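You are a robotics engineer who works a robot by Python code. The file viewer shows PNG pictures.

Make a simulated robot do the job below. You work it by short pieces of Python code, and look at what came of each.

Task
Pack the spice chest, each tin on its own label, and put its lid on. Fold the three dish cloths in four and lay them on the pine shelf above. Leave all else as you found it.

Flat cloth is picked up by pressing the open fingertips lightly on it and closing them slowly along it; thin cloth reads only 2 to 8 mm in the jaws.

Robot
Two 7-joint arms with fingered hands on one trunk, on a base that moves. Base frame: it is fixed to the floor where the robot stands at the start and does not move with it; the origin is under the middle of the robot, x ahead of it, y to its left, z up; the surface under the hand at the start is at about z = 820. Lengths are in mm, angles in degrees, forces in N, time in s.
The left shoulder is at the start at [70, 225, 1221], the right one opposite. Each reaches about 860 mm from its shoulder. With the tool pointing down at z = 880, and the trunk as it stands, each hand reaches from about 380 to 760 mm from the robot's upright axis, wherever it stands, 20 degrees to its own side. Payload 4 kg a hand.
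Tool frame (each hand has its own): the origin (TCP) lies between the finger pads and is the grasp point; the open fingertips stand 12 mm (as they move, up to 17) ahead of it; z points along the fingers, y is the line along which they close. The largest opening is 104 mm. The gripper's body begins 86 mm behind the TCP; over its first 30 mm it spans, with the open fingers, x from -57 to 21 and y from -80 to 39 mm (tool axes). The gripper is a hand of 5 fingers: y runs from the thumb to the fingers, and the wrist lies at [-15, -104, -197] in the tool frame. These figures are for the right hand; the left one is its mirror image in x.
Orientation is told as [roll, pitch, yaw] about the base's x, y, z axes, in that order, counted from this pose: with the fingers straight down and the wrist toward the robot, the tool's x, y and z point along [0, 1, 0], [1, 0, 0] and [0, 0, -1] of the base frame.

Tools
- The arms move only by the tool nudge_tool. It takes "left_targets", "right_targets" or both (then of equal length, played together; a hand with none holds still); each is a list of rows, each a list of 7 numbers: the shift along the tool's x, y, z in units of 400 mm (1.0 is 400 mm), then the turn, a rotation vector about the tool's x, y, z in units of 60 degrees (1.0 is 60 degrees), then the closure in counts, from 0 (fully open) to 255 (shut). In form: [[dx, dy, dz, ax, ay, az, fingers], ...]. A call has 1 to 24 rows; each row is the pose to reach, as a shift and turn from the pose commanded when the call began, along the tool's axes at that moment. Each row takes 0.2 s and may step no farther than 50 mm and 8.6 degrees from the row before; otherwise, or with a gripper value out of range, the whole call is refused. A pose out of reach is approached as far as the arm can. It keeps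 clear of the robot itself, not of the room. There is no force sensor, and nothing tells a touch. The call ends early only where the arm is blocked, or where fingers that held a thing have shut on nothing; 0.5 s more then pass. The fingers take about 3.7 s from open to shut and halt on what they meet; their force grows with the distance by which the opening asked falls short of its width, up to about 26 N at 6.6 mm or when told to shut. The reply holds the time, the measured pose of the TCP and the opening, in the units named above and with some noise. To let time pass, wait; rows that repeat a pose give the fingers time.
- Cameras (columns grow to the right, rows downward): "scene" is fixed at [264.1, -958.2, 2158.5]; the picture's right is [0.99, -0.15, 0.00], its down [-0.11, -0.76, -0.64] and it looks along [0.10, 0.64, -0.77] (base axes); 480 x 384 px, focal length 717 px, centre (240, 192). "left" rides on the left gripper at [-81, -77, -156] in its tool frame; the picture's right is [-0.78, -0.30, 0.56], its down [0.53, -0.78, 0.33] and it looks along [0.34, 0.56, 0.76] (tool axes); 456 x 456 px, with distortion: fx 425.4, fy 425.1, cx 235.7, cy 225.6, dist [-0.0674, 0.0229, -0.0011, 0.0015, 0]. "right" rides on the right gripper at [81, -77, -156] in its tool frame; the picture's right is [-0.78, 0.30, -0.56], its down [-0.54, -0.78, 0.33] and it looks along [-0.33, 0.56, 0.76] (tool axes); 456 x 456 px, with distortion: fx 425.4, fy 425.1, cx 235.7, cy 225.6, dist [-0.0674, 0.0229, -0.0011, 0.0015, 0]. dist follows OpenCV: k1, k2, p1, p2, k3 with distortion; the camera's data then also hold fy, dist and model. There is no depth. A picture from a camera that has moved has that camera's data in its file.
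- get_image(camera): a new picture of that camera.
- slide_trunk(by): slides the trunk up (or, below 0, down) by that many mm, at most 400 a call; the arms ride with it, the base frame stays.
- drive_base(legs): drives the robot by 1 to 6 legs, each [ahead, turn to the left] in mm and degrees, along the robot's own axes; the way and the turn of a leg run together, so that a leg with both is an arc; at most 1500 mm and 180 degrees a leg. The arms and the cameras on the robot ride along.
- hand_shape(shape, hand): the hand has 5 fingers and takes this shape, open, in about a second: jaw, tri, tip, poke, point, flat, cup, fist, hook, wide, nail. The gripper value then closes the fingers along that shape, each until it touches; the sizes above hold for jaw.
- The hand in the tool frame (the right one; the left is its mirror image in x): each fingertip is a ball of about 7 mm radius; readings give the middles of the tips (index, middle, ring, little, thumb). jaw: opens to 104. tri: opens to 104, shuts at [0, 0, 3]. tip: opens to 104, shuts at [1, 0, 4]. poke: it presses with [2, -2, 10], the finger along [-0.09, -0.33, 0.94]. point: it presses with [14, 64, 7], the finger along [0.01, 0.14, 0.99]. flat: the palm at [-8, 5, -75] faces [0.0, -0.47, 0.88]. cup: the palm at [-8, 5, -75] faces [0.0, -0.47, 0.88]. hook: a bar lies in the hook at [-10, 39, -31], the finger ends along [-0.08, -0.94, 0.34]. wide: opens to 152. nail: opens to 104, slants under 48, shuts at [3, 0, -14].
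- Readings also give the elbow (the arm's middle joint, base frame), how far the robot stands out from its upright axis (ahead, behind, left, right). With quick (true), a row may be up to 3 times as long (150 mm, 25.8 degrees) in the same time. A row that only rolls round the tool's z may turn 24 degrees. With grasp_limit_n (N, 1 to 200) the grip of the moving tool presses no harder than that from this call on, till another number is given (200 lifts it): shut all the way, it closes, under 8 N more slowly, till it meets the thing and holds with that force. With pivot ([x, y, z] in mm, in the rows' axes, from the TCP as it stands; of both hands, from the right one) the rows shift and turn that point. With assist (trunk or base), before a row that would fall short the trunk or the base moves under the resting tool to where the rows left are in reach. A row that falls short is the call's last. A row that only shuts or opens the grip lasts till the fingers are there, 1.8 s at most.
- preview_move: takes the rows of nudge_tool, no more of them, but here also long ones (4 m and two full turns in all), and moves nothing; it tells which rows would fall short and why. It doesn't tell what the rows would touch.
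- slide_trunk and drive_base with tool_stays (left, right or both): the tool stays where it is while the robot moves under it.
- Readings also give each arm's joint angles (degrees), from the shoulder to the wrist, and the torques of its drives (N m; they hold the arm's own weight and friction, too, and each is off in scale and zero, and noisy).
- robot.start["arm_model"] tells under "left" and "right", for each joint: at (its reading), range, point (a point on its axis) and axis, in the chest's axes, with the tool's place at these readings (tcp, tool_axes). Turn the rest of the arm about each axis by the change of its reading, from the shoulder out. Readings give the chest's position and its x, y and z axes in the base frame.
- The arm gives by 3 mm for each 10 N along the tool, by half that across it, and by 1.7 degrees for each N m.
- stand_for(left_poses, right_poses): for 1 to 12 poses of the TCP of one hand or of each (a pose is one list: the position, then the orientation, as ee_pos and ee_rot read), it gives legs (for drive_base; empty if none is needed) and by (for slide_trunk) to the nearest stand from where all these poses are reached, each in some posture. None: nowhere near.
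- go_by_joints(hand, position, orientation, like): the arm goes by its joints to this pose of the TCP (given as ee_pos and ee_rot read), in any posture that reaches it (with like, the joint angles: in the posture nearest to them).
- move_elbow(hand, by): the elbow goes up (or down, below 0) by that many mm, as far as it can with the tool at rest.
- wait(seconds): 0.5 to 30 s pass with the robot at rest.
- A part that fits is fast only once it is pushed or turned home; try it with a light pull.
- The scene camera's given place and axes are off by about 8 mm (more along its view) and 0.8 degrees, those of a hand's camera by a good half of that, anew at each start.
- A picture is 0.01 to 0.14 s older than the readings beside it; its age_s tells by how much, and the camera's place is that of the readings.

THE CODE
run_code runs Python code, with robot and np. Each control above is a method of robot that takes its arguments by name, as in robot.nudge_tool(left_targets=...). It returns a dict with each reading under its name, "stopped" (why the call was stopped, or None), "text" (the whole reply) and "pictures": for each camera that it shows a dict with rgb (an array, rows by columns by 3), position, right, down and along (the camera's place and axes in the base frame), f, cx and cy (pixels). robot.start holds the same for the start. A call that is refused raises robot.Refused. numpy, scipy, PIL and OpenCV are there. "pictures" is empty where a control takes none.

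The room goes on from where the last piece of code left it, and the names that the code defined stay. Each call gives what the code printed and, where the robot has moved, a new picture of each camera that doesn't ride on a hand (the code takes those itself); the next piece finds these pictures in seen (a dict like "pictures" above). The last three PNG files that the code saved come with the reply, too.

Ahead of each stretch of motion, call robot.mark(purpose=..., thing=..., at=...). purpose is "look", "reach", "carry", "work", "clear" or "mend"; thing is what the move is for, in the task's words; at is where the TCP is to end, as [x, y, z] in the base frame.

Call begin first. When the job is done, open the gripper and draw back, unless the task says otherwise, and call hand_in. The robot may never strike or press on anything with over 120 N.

Request:
begin()

```text
The code runs in /workdir/runs/start0.
time_s: 0.0
left_ee_pos: [422.3, 125.6, 964.7]
left_ee_rot: [-0.5, 0.0, 0.2]
left_opening: 103.6
left_shape: jaw
left_fingertips: [[-5.7, 58.5, 3.1], [10.8, 58.8, 4.4], [27.7, 60.0, 0.0], [43.1, 56.4, -18.9], [0.4, -59.3, 1.5]]
left_joint angles: [12.7, -1.2, -19.5, 137.9, -9.5, -114.8, 13.8]
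left_joint torques: [7.92, -1.99, 0.38, 4.58, -0.2, 0.77, 0.07]
left_elbow: [161.0, 212.0, 903.0]
right_ee_pos: [570.7, -262.3, 952.8]
right_ee_rot: [0.0, 0.0, 0.0]
right_opening: 103.6
right_shape: jaw
right_fingertips: [[5.8, 57.5, 2.5], [-11.1, 57.7, 4.5], [-27.6, 59.1, 0.2], [-43.7, 56.7, -19.1], [0.2, -59.6, 2.2]]
right_joint angles: [55.1, 55.6, -58.1, 108.7, -134.7, 72.4, -131.0]
right_joint torques: [14.15, 5.06, 8.06, 0.54, -0.64, -0.66, 0.11]
right_elbow: [240.0, -488.0, 1115.0]
trunk travel left (down, up): [-716.0, 224.0]
robot x, y, heading: [0.0, 0.8, 0.0]
stands out: [650.0, 270.0, 310.0, 570.0]
chest position: [0.2, -0.2, 1220.7]
chest axes: [[1.0, 0.0, -0.0002], [0.0, 1.0, 0.0001], [0.0002, -0.0001, 1.0]]
at 0 s; pictures: scene
```

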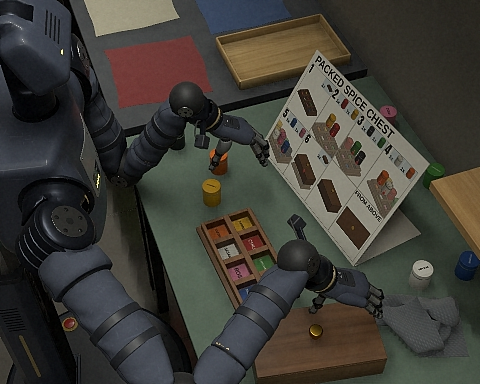

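```python
from PIL import Image
import cv2, json
print(robot.start.keys())
print(robot.start['text'])
print(robot.start['arm_model'])
def save(p,name,scale=2):
    im=Image.fromarray(p['rgb']); im=im.resize((im.width*scale,im.height*scale),Image.LANCZOS); im.save(name)
P={}
for c in ['scene','left','right']:
    r=robot.get_image(camera=c)
    P[c]=r['pictures'][c]
    print(c,{k:v for k,v in P[c].items() if k!='rgb'})
save(P['scene'],'s.png',3);save(P['left'],'l.png',2);save(P['right'],'r.png',2)
```

```text
dict_keys(['stopped', 'text', 'time_s', 'left_ee_pos', 'left_ee_rot', 'left_opening', 'left_shape', 'left_fingertips', 'left_joint angles', 'left_joint torques', 'left_elbow', 'right_ee_pos', 'right_ee_rot', 'right_opening', 'right_shape', 'right_fingertips', 'right_joint angles', 'right_joint torques', 'right_elbow', 'trunk travel left (down, up)', 'robot x, y, heading', 'stands out', 'chest position', 'chest axes', 'pictures', 'arm_model'])
time_s: 0.0
left_ee_pos: [422.3, 125.6, 964.7]
left_ee_rot: [-0.5, 0.0, 0.2]
left_opening: 103.6
left_shape: jaw
left_fingertips: [[-5.7, 58.5, 3.1], [10.8, 58.8, 4.4], [27.7, 60.0, 0.0], [43.1, 56.4, -18.9], [0.4, -59.3, 1.5]]
left_joint angles: [12.7, -1.2, -19.5, 137.9, -9.5, -114.8, 13.8]
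left_joint torques: [7.92, -1.99, 0.38, 4.58, -0.2, 0.77, 0.07]
left_elbow: [161.0, 212.0, 903.0]
right_ee_pos: [570.7, -262.3, 952.8]
right_ee_rot: [0.0, 0.0, 0.0]
right_opening: 103.6
right_shape: jaw
right_fingertips: [[5.8, 57.5, 2.5], [-11.1, 57.7, 4.5], [-27.6, 59.1, 0.2], [-43.7, 56.7, -19.1], [0.2, -59.6, 2.2]]
right_joint angles: [55.1, 55.6, -58.1, 108.7, -134.7, 72.4, -131.0]
right_joint torques: [14.15, 5.06, 8.06, 0.54, -0.64, -0.66, 0.11]
right_elbow: [240.0, -488.0, 1115.0]
trunk travel left (down, up): [-716.0, 224.0]
robot x, y, heading: [0.0, 0.8, 0.0]
stands out: [650.0, 270.0, 310.0, 570.0]
chest position: [0.2, -0.2, 1220.7]
chest axes: [[1.0, 0.0, -0.0002], [0.0, 1.0, 0.0001], [0.0002, -0.0001, 1.0]]
{'left': {'at': [12.68, -1.15, -19.46, 137.9, -9.55, -114.79, 13.84], 'range': [[-66.0, 170.0], [-23.0, 147.0], [-147.0, 147.0], [2.0, 144.0], [-164.0, 164.0], [-115.0, 115.0], [-172.0, 172.0]], 'point': [[69.8, 155.1, 0.1], [69.8, 225.1, 0.1], [91.6, 223.1, -96.5], [160.6, 211.8, -317.6], [222.1, 185.9, -241.5], [317.6, 142.0, -58.7], [350.7, 141.8, -102.6]], 'axis': [[0.0, -1.0, 0.0001], [0.9756, 0.0, 0.2196], [-0.2195, 0.0202, 0.9754], [-0.3292, -0.9427, -0.0545], [-0.4528, 0.2082, -0.867], [-0.1872, -0.9729, -0.1359], [-0.6016, 0.0041, 0.7988]], 'slides': [False, False, False, False, False, False, False], 'tcp': [422.0, 125.8, -255.9], 'tool_axes': [[-0.0041, 1.0, -0.0082], [1.0, 0.0041, -0.0003], [-0.0003, -0.0082, -1.0]]}, 'right': {'at': [55.08, 55.58, -58.13, 108.71, -134.67, 72.38, -131.01], 'range': [[-66.0, 170.0], [-23.0, 147.0], [-147.0, 147.0], [2.0, 144.0], [-164.0, 164.0], [-115.0, 115.0], [-172.0, 172.0]], 'point': [[69.8, -154.9, 0.1], [69.8, -224.9, 0.1], [115.7, -306.5, -31.9], [240.3, -487.5, -106.0], [322.3, -428.7, -98.6], [466.0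, -277.0, -70.3], [499.1, -277.1, -114.3]], 'axis': [[0.0, -1.0, 0.0001], [-0.5723, -0.0001, -0.8201], [0.4636, -0.8249, -0.3234], [0.1288, -0.2984, 0.9457], [0.6816, 0.7193, 0.1341], [-0.6028, 0.6559, -0.4543], [0.6017, -0.0003, -0.7987]], 'slides': [False, False, False, False, False, False, False], 'tcp': [570.4, -262.1, -267.6], 'tool_axes': [[-0.0002, 1.0, -0.0005], [1.0, 0.0002, -0.0002], [-0.0002, -0.0005, -1.0]]}}
scene {'position': array([ 264.1, -958.2, 2158.5]), 'right': array([ 0.989 , -0.1482,  0.    ]), 'down': array([-0.1135, -0.7574, -0.643 ]), 'along': array([ 0.0953,  0.6359, -0.7659]), 'f': 716.6, 'cx': 240.0, 'cy': 192.0, 'age_s': 0.02}
left {'position': array([ 345.3,   46. , 1121.4]), 'right': array([-0.2943, -0.7807, -0.5514]), 'down': array([-0.7795,  0.5298, -0.334 ]), 'along': array([ 0.5529,  0.3315, -0.7645]), 'f': 425.4, 'cx': 235.7, 'cy': 225.6, 'fy': 425.1, 'dist': array([-0.0674,  0.0229, -0.0011,  0.0015,  0.    ]), 'model': 'radial', 'age_s': 0.045}
right {'position': array([ 493.4, -180.7, 1108.3]), 'right': array([ 0.2974, -0.777 ,  0.5549]), 'down': array([-0.7776, -0.5344, -0.3315]), 'along': array([ 0.5541, -0.3328, -0.763 ]), 'f': 425.4, 'cx': 235.7, 'cy': 225.6, 'fy': 425.1, 'dist': array([-0.0674,  0.0229, -0.0011,  0.0015,  0.    ]), 'model': 'radial', 'age_s': 0.027}
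at 0 s; pictures: s.png, l.png, r.png
```

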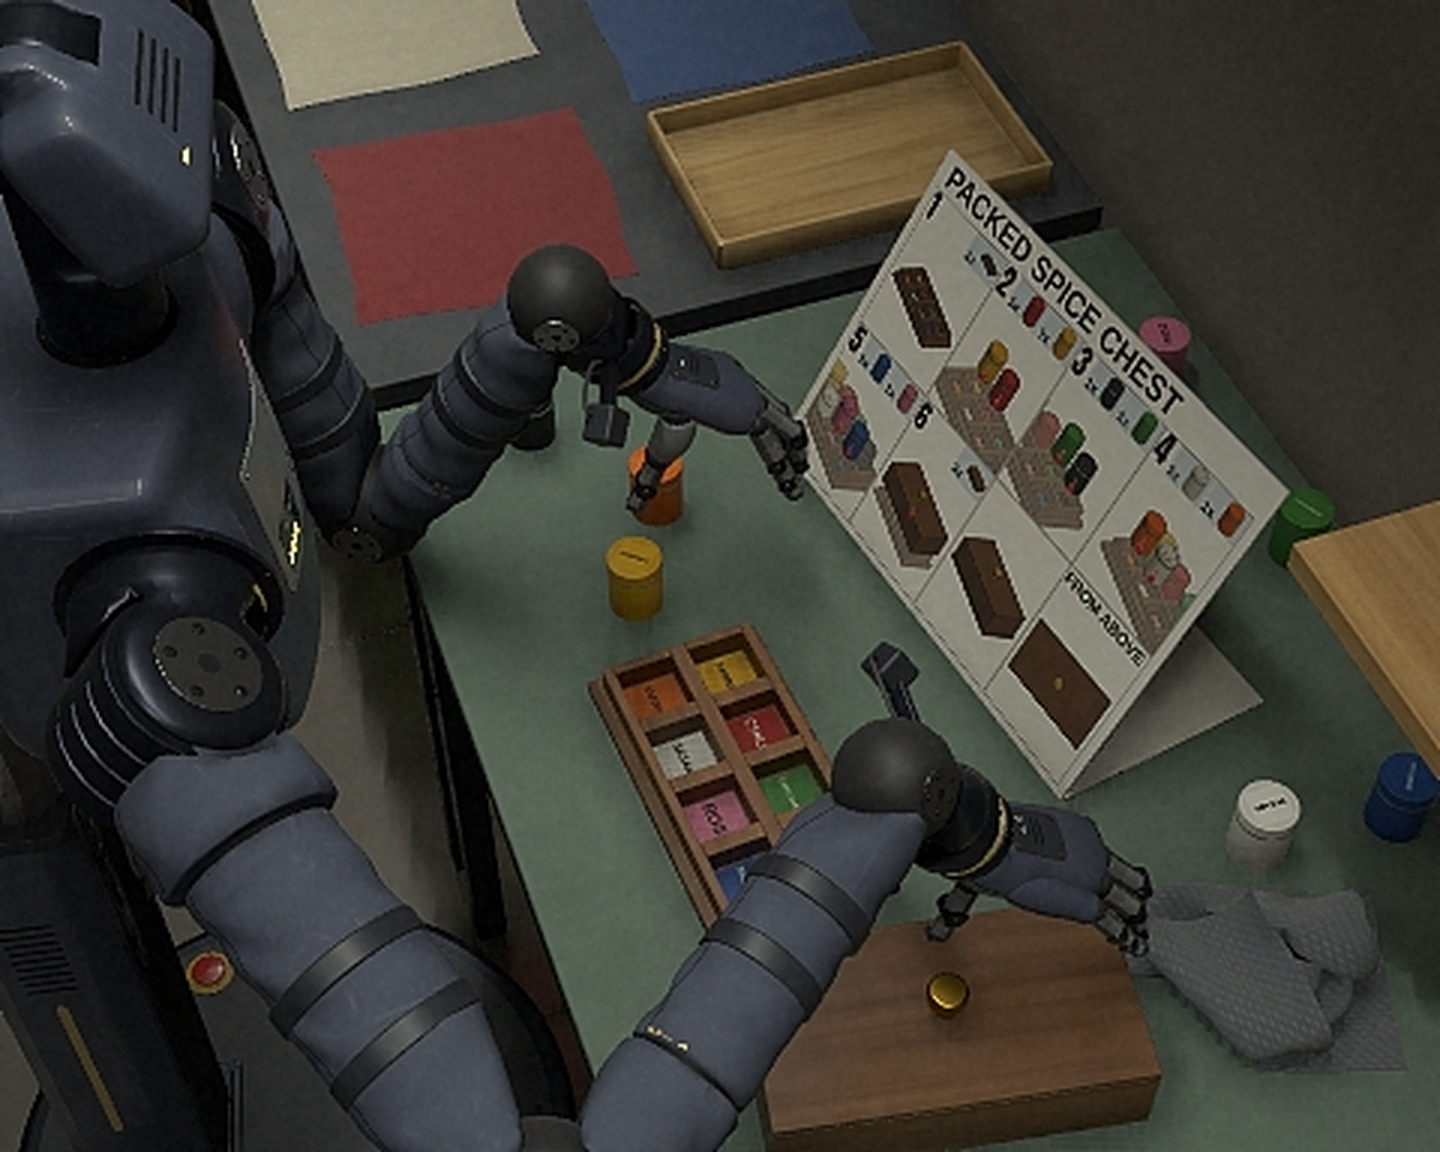

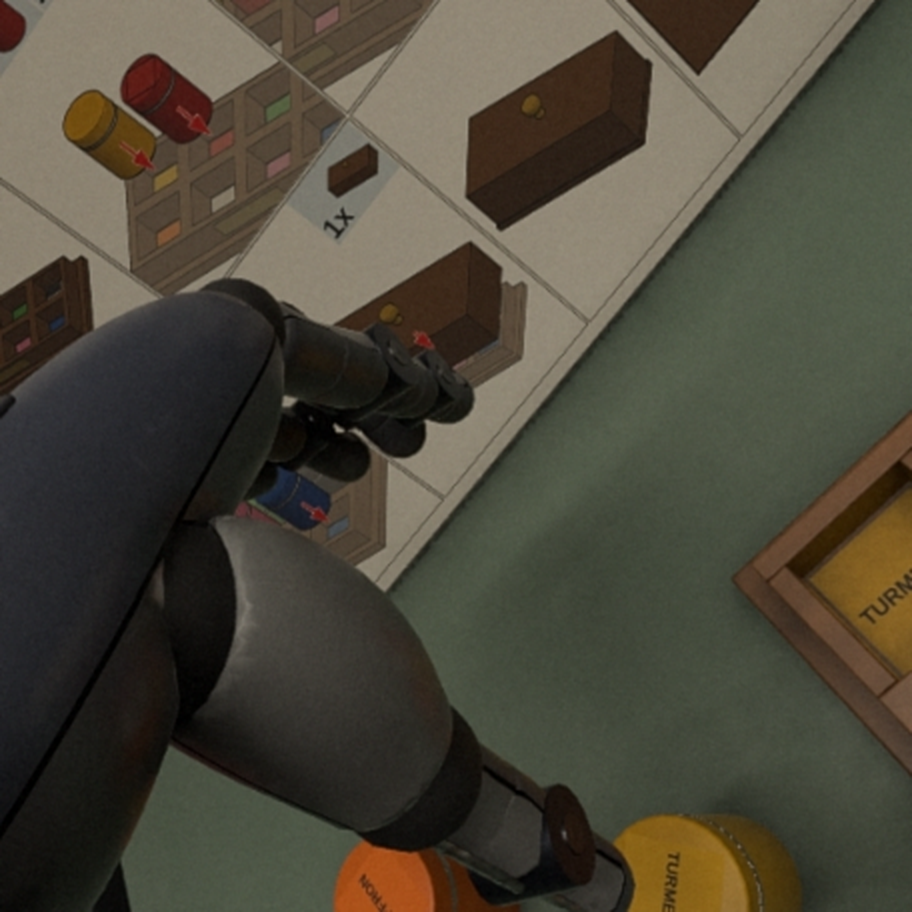

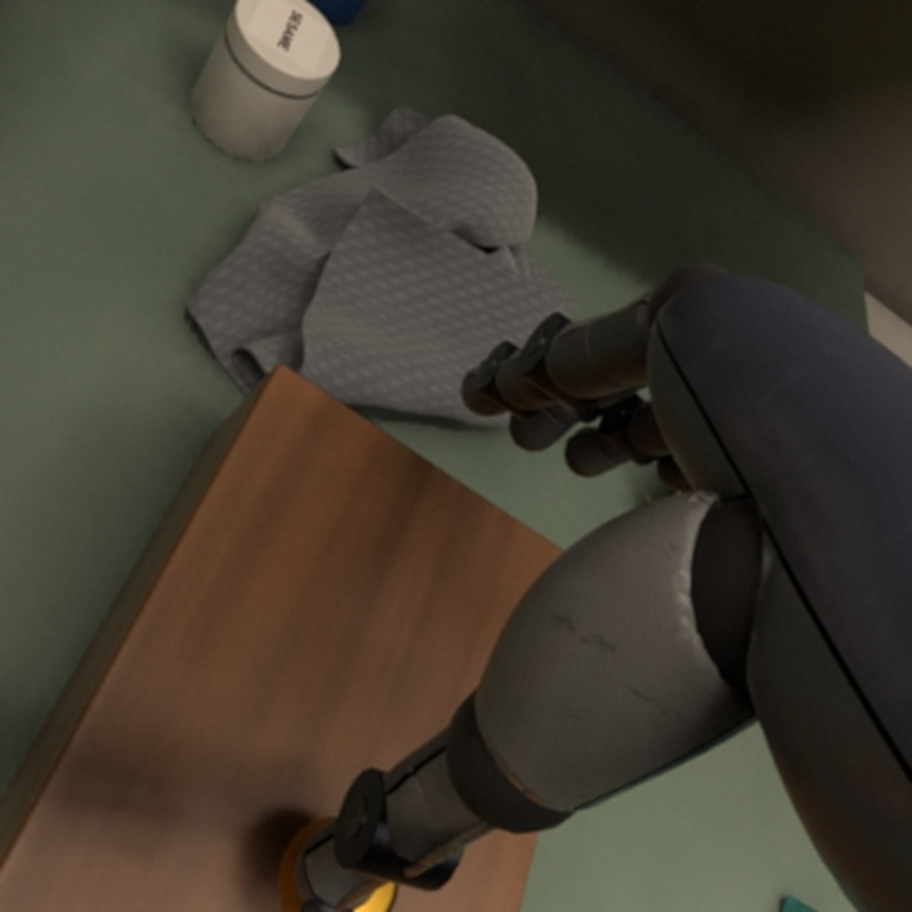

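```python
from scipy.spatial.transform import Rotation as Rot
def ray(p,u,v):
    if 'dist' in p:
        K=np.array([[p['f'],0,p['cx']],[0,p['fy'],p['cy']],[0,0,1]])
        x,y=cv2.undistortPoints(np.array([[[u,v]]],float),K,np.array(p['dist']))[0,0]
    else:
        x,y=(u-p['cx'])/p['f'],(v-p['cy'])/p['f']
    d=np.array(p['right'])*x+np.array(p['down'])*y+np.array(p['along'])
    return np.array(p['position']),d/np.linalg.norm(d)
def bp(p,u,v,z):
    o,d=ray(p,u,v); return o+d*(z-o[2])/d[2]
def proj(p,X):
    X=np.atleast_2d(np.array(X,float))-np.array(p['position'])
    c=np.stack([X@p['right'],X@p['down'],X@p['along']],1)
    x,y=c[:,0]/c[:,2],c[:,1]/c[:,2]
    if 'dist' in p:
        k1,k2,p1,p2,k3=p['dist']; r2=x*x+y*y; f=1+k1*r2+k2*r2*r2
        x,y=x*f+2*p1*x*y+p2*(r2+2*x*x), y*f+p1*(r2+2*y*y)+2*p2*x*y
        return np.stack([x*p['f']+p['cx'],y*p['fy']+p['cy']],1)
    return np.stack([x*p['f']+p['cx'],y*p['f']+p['cy']],1)
def tri(obs):
    A=np.zeros((3,3));b=np.zeros(3)
    for p,u,v in obs:
        o,d=ray(p,u,v);M=np.eye(3)-np.outer(d,d);A+=M;b+=M@o
    X=np.linalg.solve(A,b)
    return X,[float(np.linalg.norm(np.cross(X-ray(p,u,v)[0],ray(p,u,v)[1]))) for p,u,v in obs]
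def crop(p,box,name,scale=6,gain=1.0):
    im=Image.fromarray(np.clip(p['rgb'].astype(float)*gain,0,255).astype(np.uint8)).crop(box); im=im.resize((im.width*scale,im.height*scale),Image.BICUBIC); im.save(name)
def avg(c,n=6):
    ps=[robot.get_image(camera=c)['pictures'][c] for i in range(n)]
    p=dict(ps[-1]); p['rgb']=np.mean([q['rgb'].astype(float) for q in ps],0).round().astype(np.uint8)
    for k in ['position','right','down','along']: p[k]=np.mean([q[k] for q in ps],0)
    return p
S0=avg('scene',8); L0=avg('left',4); R0=avg('right',4)
crop(S0,(250,30,450,280),'a.png',5,1.4)
crop(S0,(140,120,320,330),'b.png',6,1.5)
crop(S0,(340,80,480,384),'c.png',4,1.5)
for n,(u,v) in dict(yellow=(212,199),orange=(219,168),black=(177,143),white=(419,282),blue=(465,273),green=(431,184),pink=(388,123),
   cardL=(267,159),cardR=(355,265),cardback=(421,234),tabBL=(128,137),tabFR=(372,77),tabnear=(196,358),
   red1=(104,51),red2=(191,36),red3=(212,91),red4=(120,108),cream=(96,37),cream2=(179,18),blue1=(211,34),blue2=(291,17)).items():
    print(n,bp(S0,u,v,820).round())
```

```text
yellow [360. 141. 820.]
orange [390. 239. 820.]
black [294. 341. 820.]
white [ 783. -162.  820.]
blue [ 891. -154.  820.]
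green [899. 109. 820.]
pink [854. 331. 820.]
cardL [515. 251. 820.]
cardR [654. -97. 820.]
cardback [828. -35. 820.]
tabBL [170. 382. 820.]
tabFR [861. 517. 820.]
tabnear [ 276. -271.  820.]
red1 [117. 744. 820.]
red2 [376. 776. 820.]
red3 [408. 525. 820.]
red4 [154. 495. 820.]
cream [ 96. 813. 820.]
cream2 [349. 869. 820.]
blue1 [436. 777. 820.]
blue2 [689. 823. 820.]
at 0 s; pictures: a.png, b.png, c.png
```

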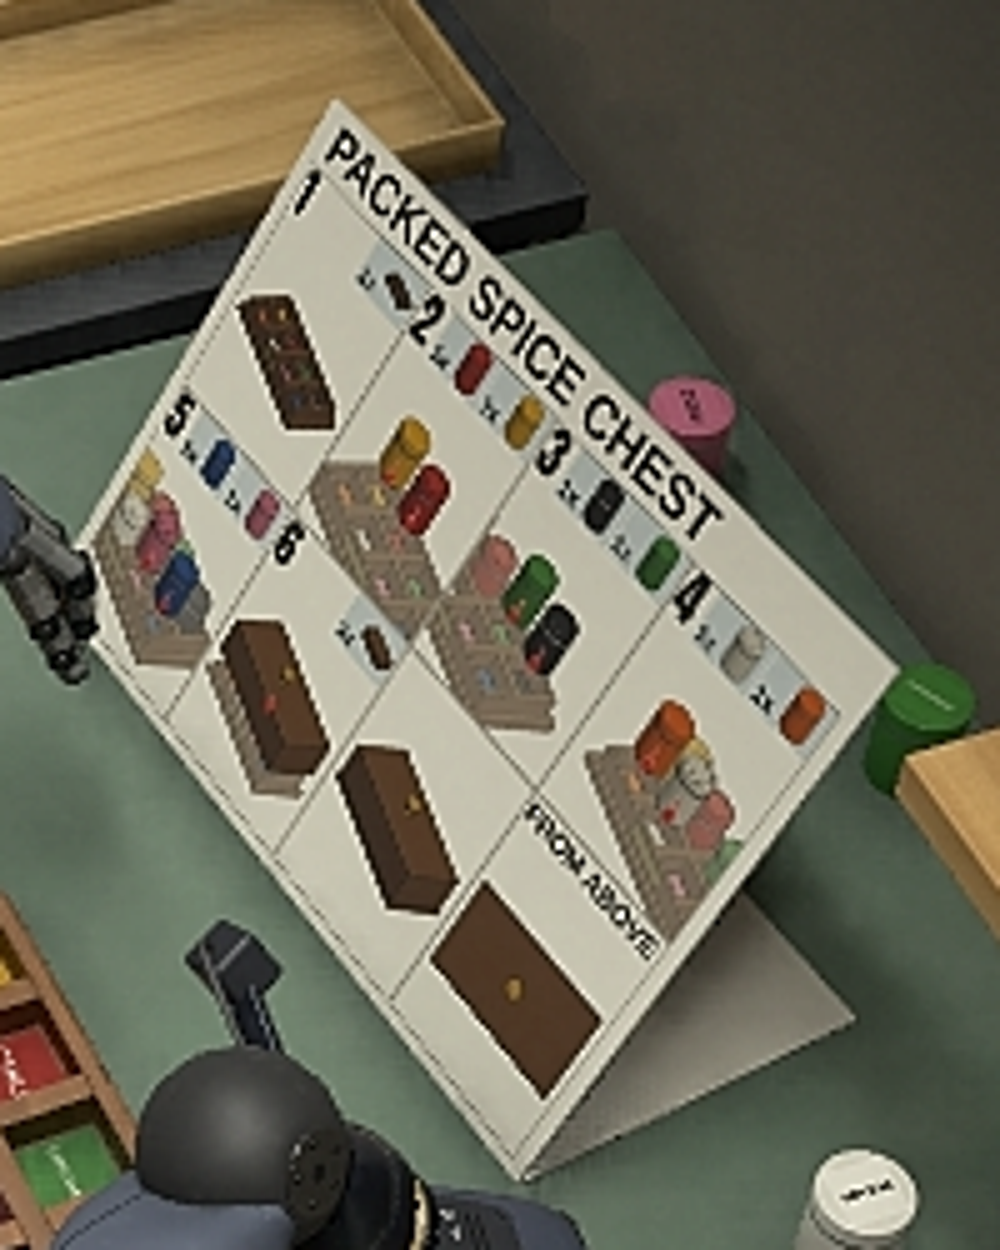

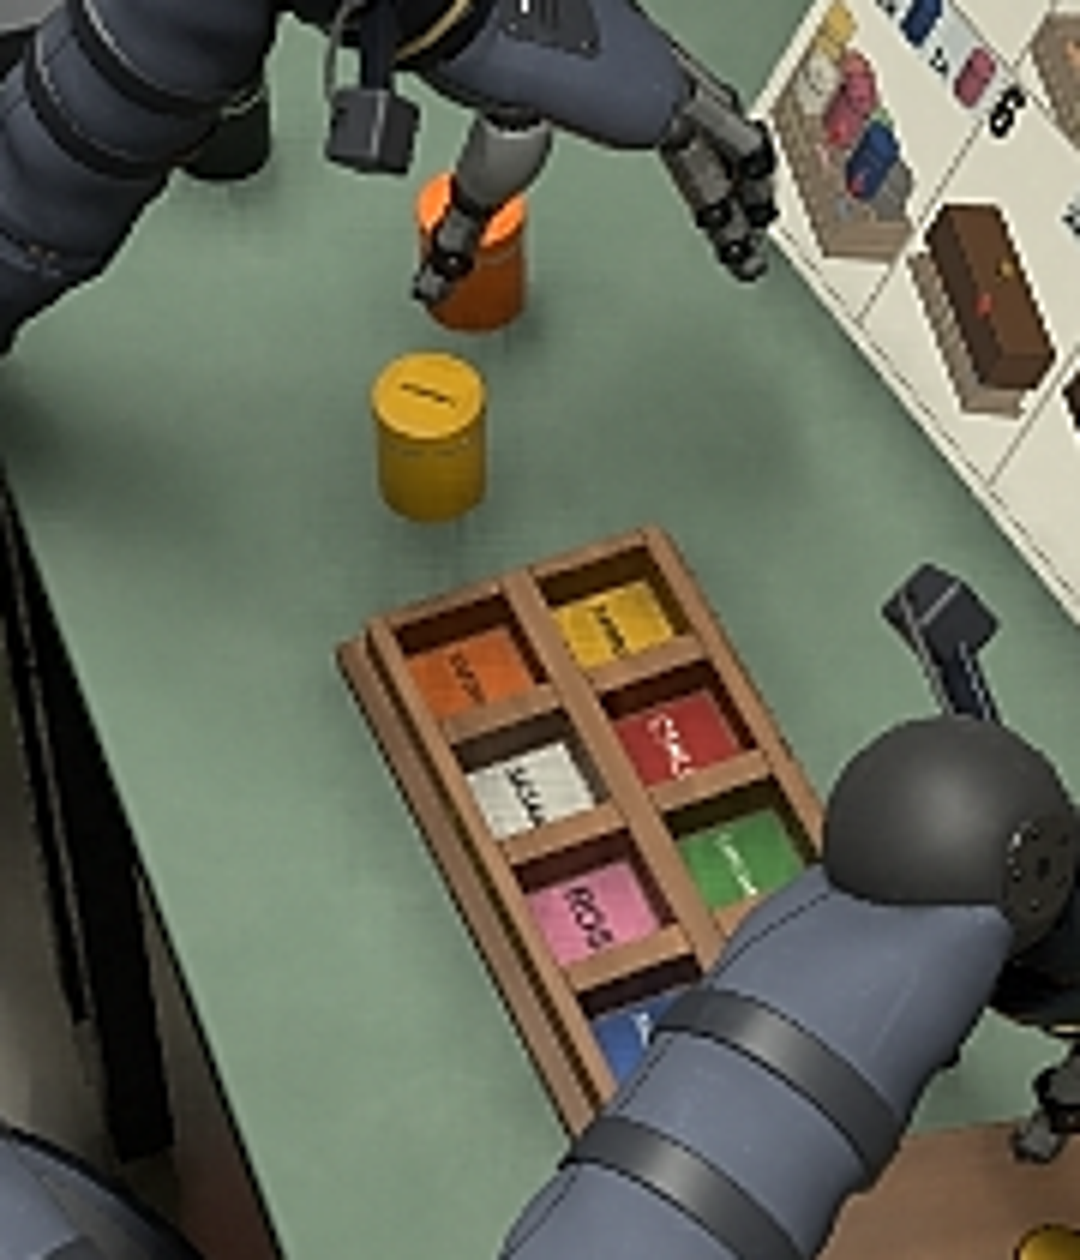

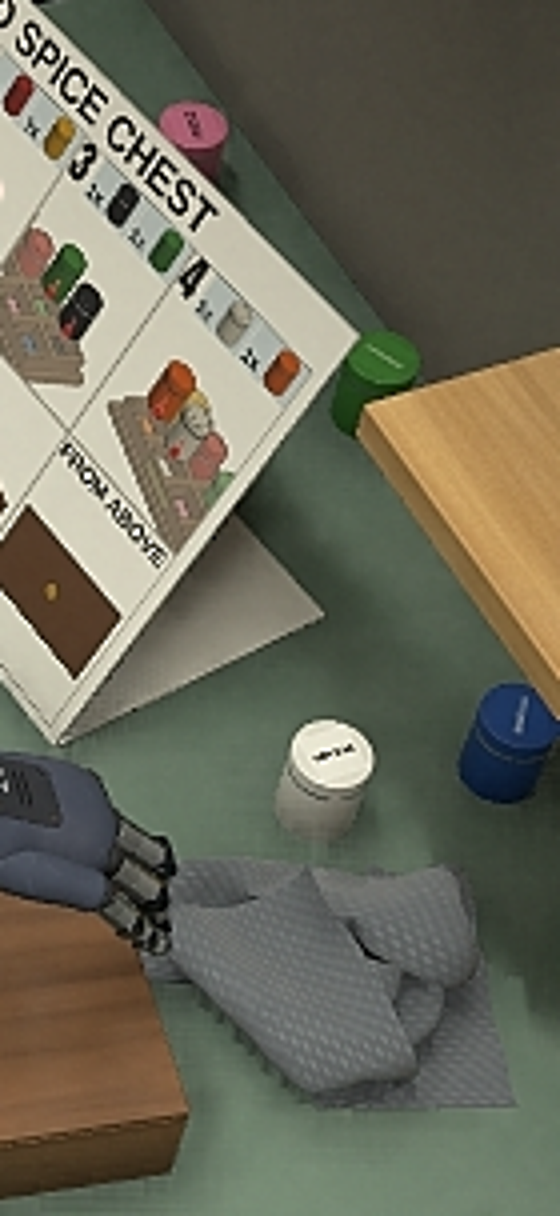

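```python
import time
crop(L0,(300,150,456,456),'a.png',4,1.6)
crop(S0,(230,270,480,384),'b.png',5,1.5)
crop(S0,(60,0,400,160),'c.png',4,1.5)
print('chest corner',tri([(S0,250,208),(L0,367.5,289)]))
print('card bottom L',bp(L0,189,297.5,820),bp(L0,441,0,820), bp(S0,355,265.5,820),bp(S0,267.5,157,820))
print('lid corner',tri([(R0,140,182.5),(S0,367,299)]))
print('white top',tri([(R0,143,18),(S0,421.5,268.7)]))
print('yellow top',bp(S0,211.5,185.8,870),bp(L0,338,447,870),tri([(S0,211.5,185.8),(L0,338,447)]))
print('orange top',tri([(S0,218.6,155.3),(L0,193,446)]))
```

```text
chest corner (array([447.06279955,  95.7532405 , 826.3068095 ]), [1.086042700927508, 1.0860427009272744])
card bottom L [524.8520567  247.14614287 820.        ] [638.35638086 -75.11309427 820.        ] [654.09375865 -98.26553526 820.        ] [517.03560881 257.67597232 820.        ]
lid corner (array([ 648.16829073, -211.26876075,  867.2423016 ]), [4.458814469688373, 4.458814469688318])
white top (array([ 785.81843427, -148.94953664,  861.92062044]), [5.390566249894374, 5.390566249894446])
yellow top [360.60714888 140.51734961 870.        ] [360.6615117  144.50924943 870.        ] (array([361.2233344 , 147.90297494, 861.33818433]), [0.03250841965164854, 0.03250841965174767])
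orange top (array([393.25869311, 247.69799984, 860.1304534 ]), [3.0861348396783144, 3.0861348396784147])
at 0 s; pictures: a.png, b.png, c.png
```

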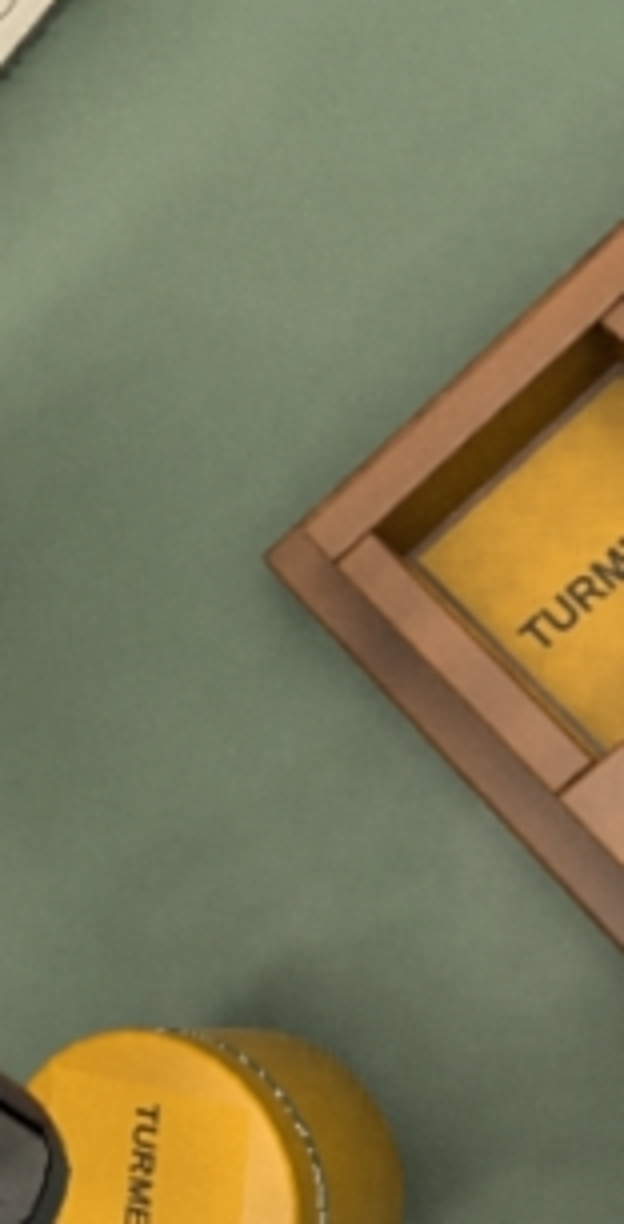

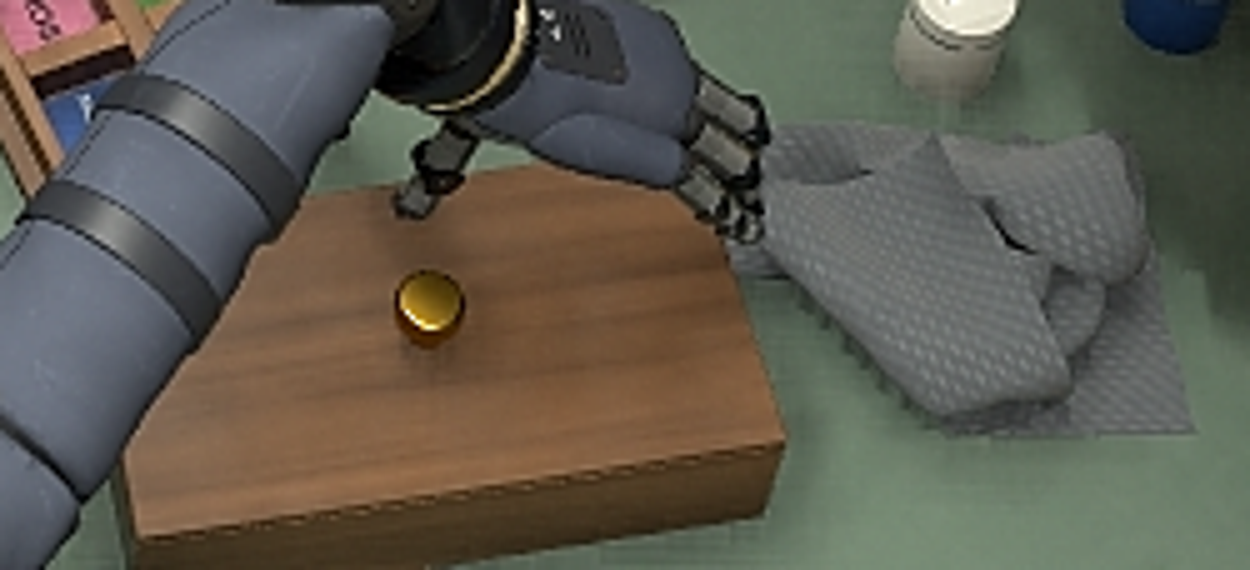

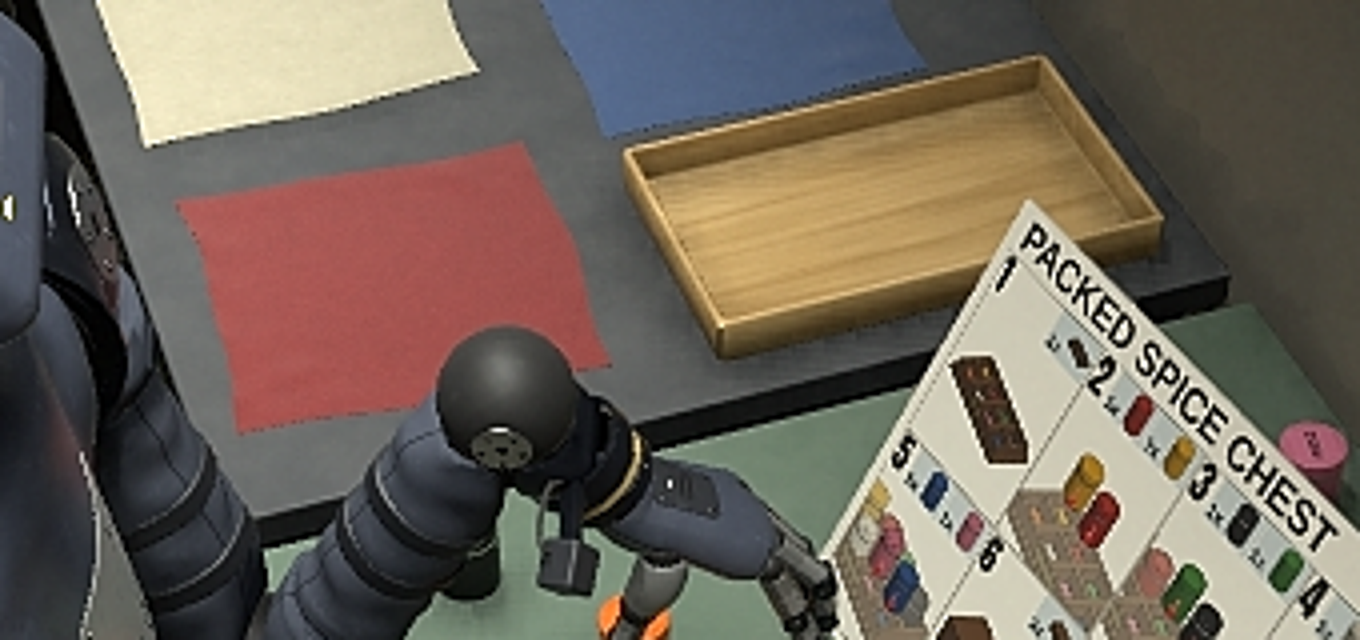

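```python
from scipy.optimize import least_squares
AM=robot.start['arm_model']
R0m=np.array([[0,1,0],[1,0,0],[0,0,-1.]]).T
def RR(r,p,y): return Rot.from_euler('xyz',[r,p,y],degrees=True).as_matrix()@R0m
def rpy(R): return Rot.from_matrix(R@R0m.T).as_euler('xyz',degrees=True)
def rv(a,th):
    K=np.array([[0,-a[2],a[1]],[a[2],0,-a[0]],[-a[1],a[0],0]]); return np.eye(3)+np.sin(th)*K+(1-np.cos(th))*K@K
_A={h:(np.array(AM[h]['at']),np.array(AM[h]['point']),np.array([np.array(a)/np.linalg.norm(a) for a in AM[h]['axis']]),np.array(AM[h]['tcp']),Rot.from_matrix(np.array(AM[h]['tool_axes']).T).as_matrix(),np.array(AM[h]['range'])) for h in ['left','right']}
def fk(h,q):
    at,pt,ax,tcp,Ra,rg=_A[h]; R=np.eye(3);t=np.zeros(3);pts=[];axs=[]
    for i in range(7):
        pts.append(R@pt[i]+t); axs.append(R@ax[i])
        Ri=rv(ax[i],np.radians(q[i]-at[i])); t=t+R@(pt[i]-Ri@pt[i]); R=R@Ri
    return R@tcp+t,R@Ra,np.array(pts),np.array(axs)
def ik(h,p,R,q0,it=80,center=0.0):
    # p,R in chest frame
    rg=_A[h][5]; q=np.array(q0,float)
    for k in range(it):
        t,Rc,pts,axs=fk(h,q)
        e=np.r_[p-t,200*Rot.from_matrix(R@Rc.T).as_rotvec()]
        J=np.vstack([np.cross(axs,t-pts).T,200*axs.T])
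        free=np.ones(7,bool)
        for _ in range(3):
            Jf=J*free; Jp=Jf.T@np.linalg.inv(Jf@Jf.T+25*np.eye(6))
            dq=Jp@e
            if center>0 and k<it-15:
                mid=rg.mean(1); hw=(rg[:,1]-rg[:,0])/2
                g=-((q-mid)/hw)**5*center
                dq=dq+(np.eye(7)-Jp@Jf)@(g*free)
            dq=np.degrees(dq); 
            bad=((q<=rg[:,0]+1e-6)&(dq<0))|((q>=rg[:,1]-1e-6)&(dq>0))
            if not (bad&free).any(): break
            free&=~bad
        m=np.abs(dq).max()
        if m>15: dq*=15/m
        q=np.clip(q+dq,rg[:,0],rg[:,1])
        if np.linalg.norm(e)<0.05 and (center==0 or k>=it-15): break
    t,Rc,pts,axs=fk(h,q)
    return q,np.linalg.norm(p-t),np.degrees(Rot.from_matrix(R@Rc.T).magnitude()),pts
ST=robot.start
for h in ['left','right']:
    t,R,pts,axs=fk(h,ST[h+'_joint angles']); print(h,t,pts.round(0))
BL=np.array([520,255,820.]);BR=np.array([654,-98,820.])
e=(BL-BR)/np.linalg.norm(BL-BR); n=np.array([e[1],-e[0],0])
for B,(u,v) in [(BL,(316.7,50)),(BR,(429.4,163.8))]:
    o,d=ray(S0,u,v); s=((B-o)@e)/(d@e); X=o+s*d; print('top',X.round(), 'shadow',bp(S0,u,v,820).round(),bp(S0,u,v,865).round())
for z in [1000,1050,1100,1150,1200]:
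    print(z,bp(S0,431,181,z).round(),bp(S0,480,167,z).round(),bp(S0,480,253,z).round())
```

```text
left [ 421.91634101  125.19077723 -255.73975629] [[  70.  155.    0.]
 [  70.  225.    0.]
 [  92.  223.  -96.]
 [ 161.  211. -318.]
 [ 222.  186. -241.]
 [ 318.  142.  -59.]
 [ 351.  141. -102.]]
right [ 570.65526133 -262.50436681 -267.22419129] [[  70. -155.    0.]
 [  70. -225.    0.]
 [ 116. -307.  -32.]
 [ 240. -488. -106.]
 [ 322. -429.  -98.]
 [ 466. -277.  -70.]
 [ 499. -277. -114.]]
top [ 628.  296. 1119.] shadow [733. 656. 820.] [717. 602. 865.]
top [ 790.  -47. 1081.] shadow [917. 174. 820.] [895. 136. 865.]
1000 [ 817.  -26. 1000.] [ 935.   -3. 1000.] [ 853. -222. 1000.]
1050 [ 793.  -67. 1050.] [ 906.  -45. 1050.] [ 827. -253. 1050.]
1100 [ 769. -107. 1100.] [ 877.  -86. 1100.] [ 802. -285. 1100.]
1150 [ 745. -147. 1150.] [ 848. -127. 1150.] [ 776. -317. 1150.]
1200 [ 721. -187. 1200.] [ 819. -168. 1200.] [ 751. -349. 1200.]
at 0 s; pictures: none, as the robot has not moved
```

```python
def gam(p,g=0.55):
    q=dict(p); q['rgb']=(255*(p['rgb']/255.)**g).astype(np.uint8); return q
crop(gam(S0),(0,100,240,384),'a.png',4)
crop(gam(S0),(300,0,480,280),'b.png',4)
crop(gam(R0),(0,0,456,456),'c.png',2)
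for X in [(0,0,0),(0,0,300),(0,0,820),(0,0,1221),(70,-225,1221),(70,225,1221),(270,0,250),(0,-270,250),(130,0,1100),(-100,0,820)]:
    print(X,proj(S0,X).round())
for nm,p in dict(green=[899,109,855],pink=[854,331,855],blue=[891,-154,855],white=[785,-150,855]).items():
    for h in ['left','right']:
        try:
            r=robot.stand_for(**{h+'_poses':[p+[0,0,0]]}); print(nm,h,r['text'])
        except Exception as e: print(e)
```

```text
(0, 0, 0) [[111. 414.]]
(0, 0, 300) [[ 96. 370.]]
(0, 0, 820) [[ 60. 265.]]
(0, 0, 1221) [[ 18. 141.]]
(70, -225, 1221) [[ 55. 235.]]
(70, 225, 1221) [[59. 58.]]
(270, 0, 250) [[193. 365.]]
(0, -270, 250) [[101. 473.]]
(130, 0, 1100) [[100. 177.]]
(-100, 0, 820) [[ 15. 271.]]
green left legs: [[225.0, 0.0]]
by: -100.0
green right legs: [[225.0, 0.0], [0.0, 30.0]]
by: 0.0
pink left legs: [[225.0, 0.0]]
by: 0.0
pink right legs: [[0.0, 45.0], [106.1, 0.0], [0.0, 45.0]]
by: 0.0
blue left legs: [[0.0, -33.7], [270.4, 0.0], [0.0, 18.7]]
by: 0.0
blue right legs: [[225.0, 0.0]]
by: -100.0
white left legs: [[0.0, -18.4], [237.2, 0.0], [0.0, 18.4]]
by: 0.0
white right legs: [[150.0, 0.0]]
by: 0.0
at 0 s; pictures: scene, a.png, b.png, c.png
```

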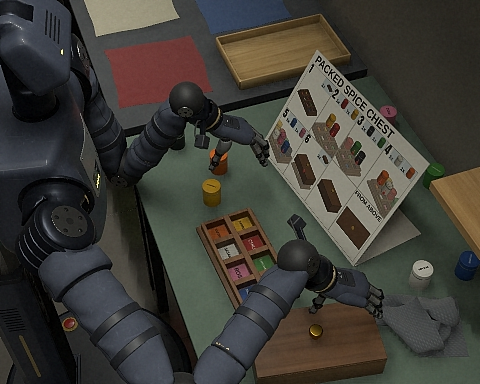

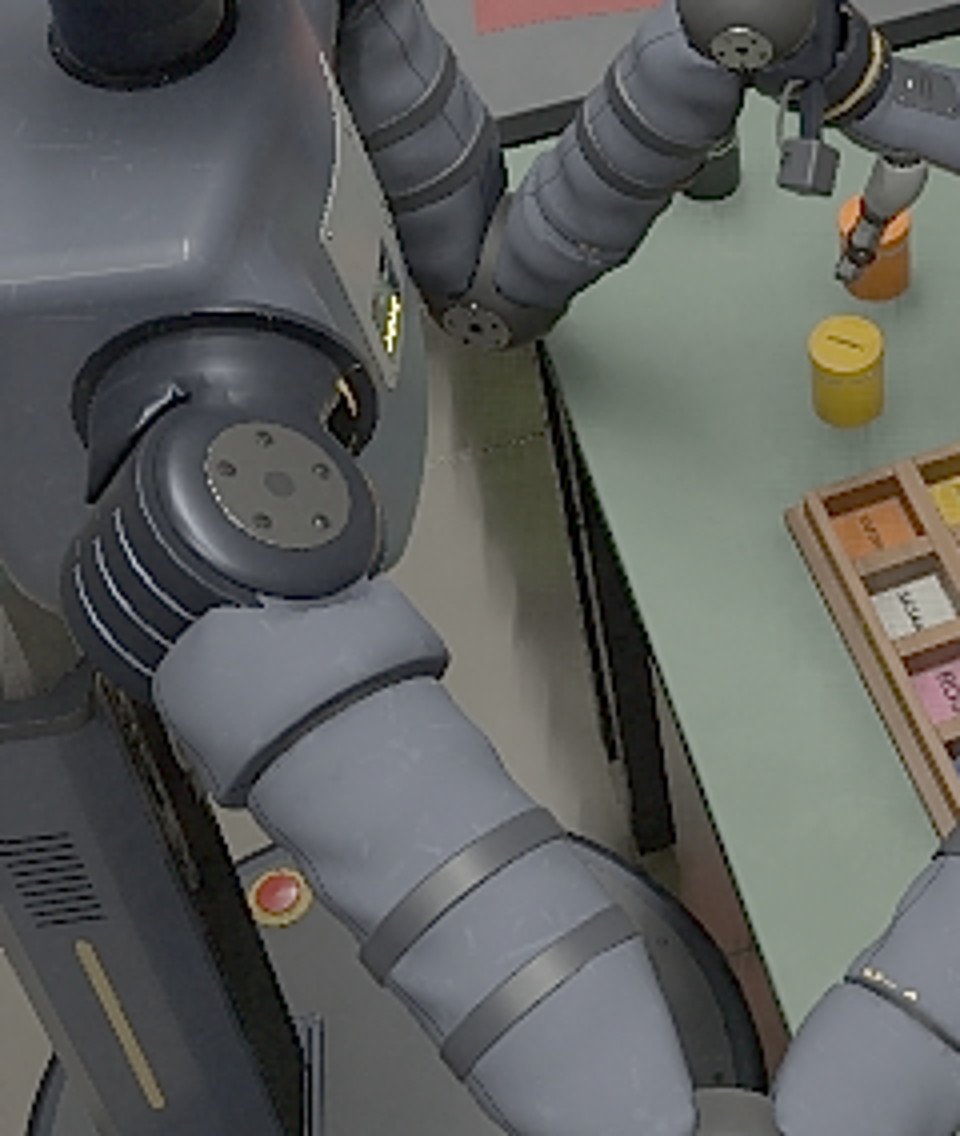

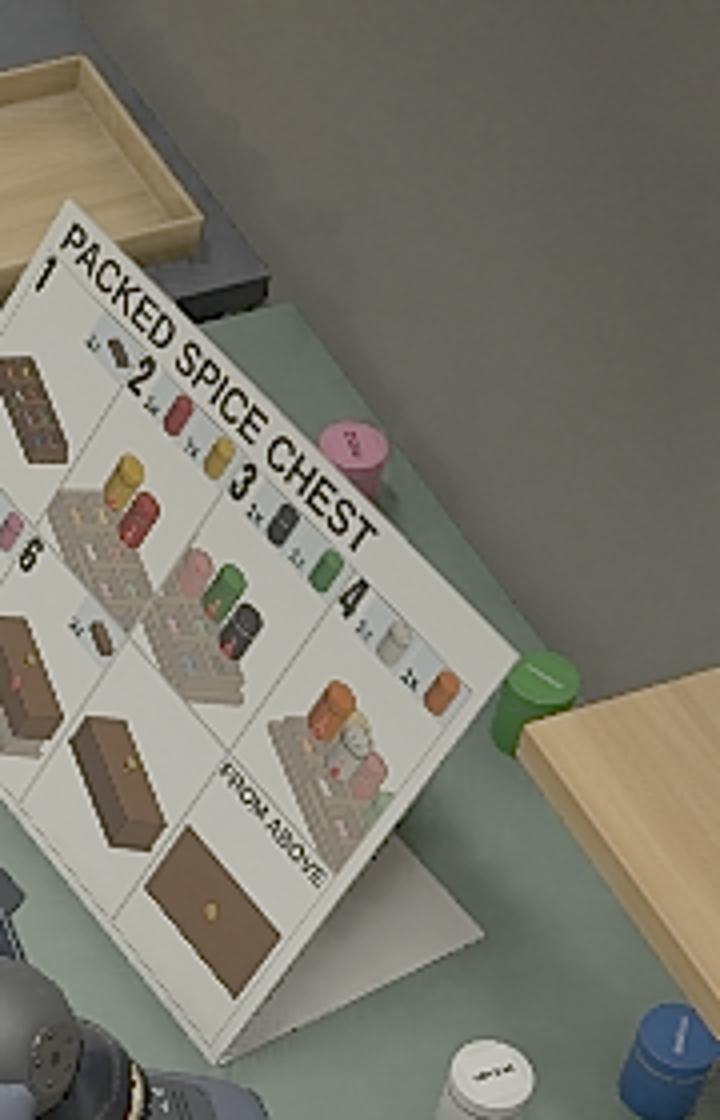

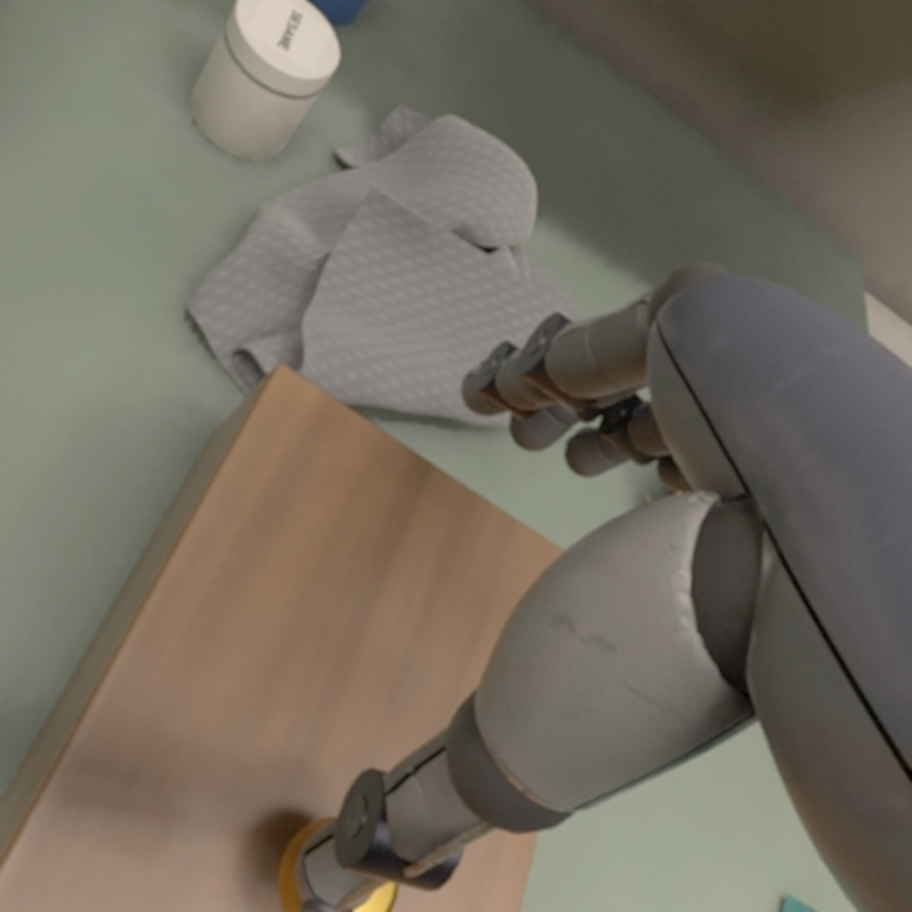

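```python
print('tip',tri([(R0,187.5,94),(S0,417,297)]))
print('notch',tri([(R0,245,124.5),(S0,433,318.8)]))
print('corner',tri([(R0,94,154),(S0,381,295)]))
print('bulge',tri([(R0,236,80),(S0,447,306)]))
print('teal',bp(R0,393,449,830), 'table corner',bp(R0,430,131,820),bp(R0,433,165,820),bp(R0,262,0,820))
r=robot.preview_move(left_targets=[[0.5,0.3,-0.4,0,0,0,0]])
print(r['text']); print(r.keys())
help(robot.nudge_tool)
```

```text
tip (array([ 759.24514999, -211.0264727 ,  850.51987164]), [5.071294200244644, 5.071294200244429])
notch (array([ 775.62551929, -267.68291877,  849.78625095]), [3.92303960724155, 3.923039607241589])
corner (array([ 694.66268094, -173.40114456,  803.77237954]), [1.3848683044720609, 1.3848683044721304])
bulge (array([ 814.43201981, -242.08483854,  850.61403337]), [4.5419473435635185, 4.541947343563462])
teal [ 587.40663369 -528.78793057  830.        ] table corner [1072.9938243  -563.06218486  820.        ] [1004.4894573  -574.31056972  820.        ] [1013.76810291 -229.54043803  820.        ]
left hand would fall short: row 1 (row 1: the arm would meet the robot's body; short by 264.0 mm and 0.0 degrees; another posture of the arm reaches the last pose; with assist the robot looks for a place from which the rows are in reach)
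left fingertips at the last pose, as now bent (base frame): [[599.0, 322.0, 1120.0], [600.0, 339.0, 1119.0], [601.0, 356.0, 1123.0], [598.0, 371.0, 1142.0], [482.0, 327.0, 1121.0]]
dict_keys(['stopped', 'text', 'left hand would fall short', 'left fingertips at the last pose, as now bent (base frame)', 'pictures'])
Help on function call in module __main__:

call(**given)
at 0 s; pictures: scene
```

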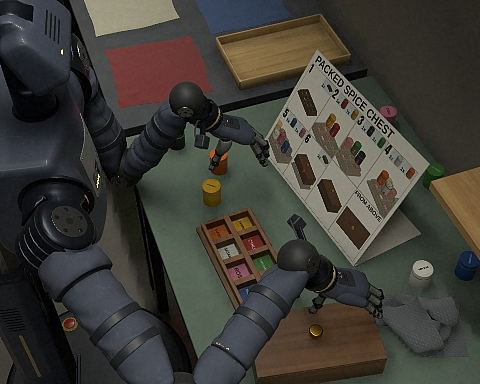

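```python
CAMT={'left':dict(pos=np.array([-81,-77,-156.])),'right':dict(pos=np.array([81,-77,-156.]))}
for h,p in [('left',L0),('right',R0)]:
    Rt=RR(*ST[h+'_ee_rot']); t=np.array(ST[h+'_ee_pos'])
    CAMT[h]=dict(pos=Rt.T@(p['position']-t),right=Rt.T@p['right'],down=Rt.T@p['down'],along=Rt.T@p['along'])
print(CAMT)
def vcam(h,t,R):
    c=CAMT[h]; return dict(position=t+R@c['pos'],right=R@c['right'],down=R@c['down'],along=R@c['along'],f=425.4,fy=425.1,cx=235.7,cy=225.6,dist=L0['dist'])
MASK={'left':np.zeros((456,456),np.uint8)}
cv2.fillPoly(MASK['left'],[np.array([(0,200),(85,145),(120,138),(200,160),(238,198),(212,228),(185,240),(150,265),(200,300),(230,360),(320,425),(320,456),(0,456)])],1)
MASK['right']=np.zeros((456,456),np.uint8)
cv2.fillPoly(MASK['right'],[np.array([(456,185),(385,142),(350,132),(275,157),(230,195),(258,222),(290,238),(320,252),(265,295),(230,355),(150,430),(150,456),(456,456)])],1)
CARD=np.array([[520,255,820.],[654,-98,820],[785,-50,1100],[648,304,1100]])
def card_hit(o,X):
    a=CARD[0];e1=CARD[1]-a;e2=CARD[3]-a;n=np.cross(e1,e2)
    d=X-o; s=((a-o)@n)/(d@n); Y=o+s[:,None]*d-a
    u=Y@e1/(e1@e1);v=Y@e2/(e2@e2)
    return (s>0)&(s<1)&(u>0)&(u<1)&(v>0)&(v<1)
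def vis(h,t,R,X):
    c=vcam(h,t,R); z=(X-c['position'])@c['along']; 
    xy=np.stack([(X-c['position'])@c['right'],(X-c['position'])@c['down']],1)/np.maximum(z,1)[:,None]
    uv=proj(c,X); ok=(z>50)&(np.abs(xy).max(1)<0.7)&(uv>6).all(1)&(uv<450).all(1)
    iu=np.clip(np.nan_to_num(uv),0,455).astype(int)
    return ok&(MASK[h][iu[:,1],iu[:,0]]==0)&~card_hit(c['position'],X)
G=np.array([[x,y,850.] for x in range(500,930,25) for y in range(-50,500,25)])
G=G[card_hit(S0['position'],G)&(G[:,:2]@[0.987,0.16]<910)&(G[:,:2]@[-0.16,0.987]<330)]
G=G[(G[:,:2]-BL[:2])@n[:2]>200]
print(len(G))
CH=np.array([0,0,1221.])
rng=np.random.default_rng(0); res=[]
for k in range(6000):
    t=rng.uniform([500,300,1050],[800,600,1400]); e_=rng.uniform([-50,-60,-90],[50,20,30]); R=RR(*e_)
    w=t+R@[15,-104,-197]
    if np.linalg.norm(w-[70,225,1221])>600: continue
    res.append((vis('left',t,R,G).mean(),t,e_))
res.sort(key=lambda a:-a[0])
for s,t,e_ in res[:12]:
    q,ep,er,pts=ik('left',t-CH,RR(*e_),[60,50,-50,70,30,-70,30],center=0.3)
    print(round(s,2),t.round(),e_.round(),q.round(),round(ep,1),(pts[3]+CH).round())
```

```text
{'left': {'pos': array([ -80.69516233,  -77.27738674, -156.00175087]), 'right': array([-0.77482645, -0.29702336,  0.5581828 ]), 'down': array([ 0.53541212, -0.7776459 ,  0.32934025]), 'along': array([0.33622689, 0.55405378, 0.7615949 ])}, 'right': {'pos': array([  81.6,  -77.3, -155.5]), 'right': array([-0.777 ,  0.2974, -0.5549]), 'down': array([-0.5344, -0.7776,  0.3315]), 'along': array([-0.3328,  0.5541,  0.763 ])}}
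73
1.0 [ 525.  476. 1051.] [ 23. -31. -58.] [  87.   93.  -98.   88.  164.  -43. -106.] 0.0 [  72.  556. 1218.]
1.0 [ 568.  499. 1087.] [ 13. -14. -47.] [ 40.  71. -16.  78. 103. -70. -57.] 0.0 [ 158.  535. 1146.]
1.0 [ 566.  517. 1113.] [-34.  -9. -11.] [ 56.  64. -21.  54. 106. -85. -20.] 0.0 [ 204.  520. 1154.]
1.0 [ 616.  422. 1199.] [-17.   1. -26.] [ 97.  53. -65.  49. 104. -91. -20.] 0.0 [ 280.  478. 1255.]
1.0 [ 536.  523. 1088.] [ 30.  -7. -61.] [ 43.  89. -37.  86. 122. -55. -82.] 0.0 [  95.  555. 1218.]
1.0 [ 631.  458. 1090.] [ 20.  -7. -54.] [ 64.  63. -40.  72.  94. -70. -59.] 0.0 [ 222.  513. 1164.]
1.0 [ 565.  545. 1166.] [ 41.   3. -76.] [ 62.  76. -31.  73. 106. -78. -96.] 0.0 [ 158.  542. 1193.]
1.0 [ 589.  357. 1327.] [-11.  10.   1.] [123.  47. -86.  60.  97. -96.  21.] 0.0 [ 270.  454. 1351.]
1.0 [ 664.  434. 1062.] [ -2.  -5. -36.] [ 72.  51. -46.  54.  92. -75. -41.] 0.0 [ 281.  474. 1168.]
1.0 [ 639.  428. 1052.] [-10.  -8. -32.] [ 65.  54. -40.  58.  96. -76. -36.] 0.0 [ 261.  486. 1150.]
1.0 [ 545.  579. 1182.] [ 37.  -3. -75.] [ 69.  75. -33.  63. 109. -87. -99.] 0.0 [ 164.  542. 1202.]
1.0 [ 584.  520. 1079.] [ 48.   5. -88.] [  35.   67.   -7.   75.  104.  -76. -115.] 0.0 [ 162.  527. 1124.]
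at 0 s; pictures: none, as the robot has not moved
```

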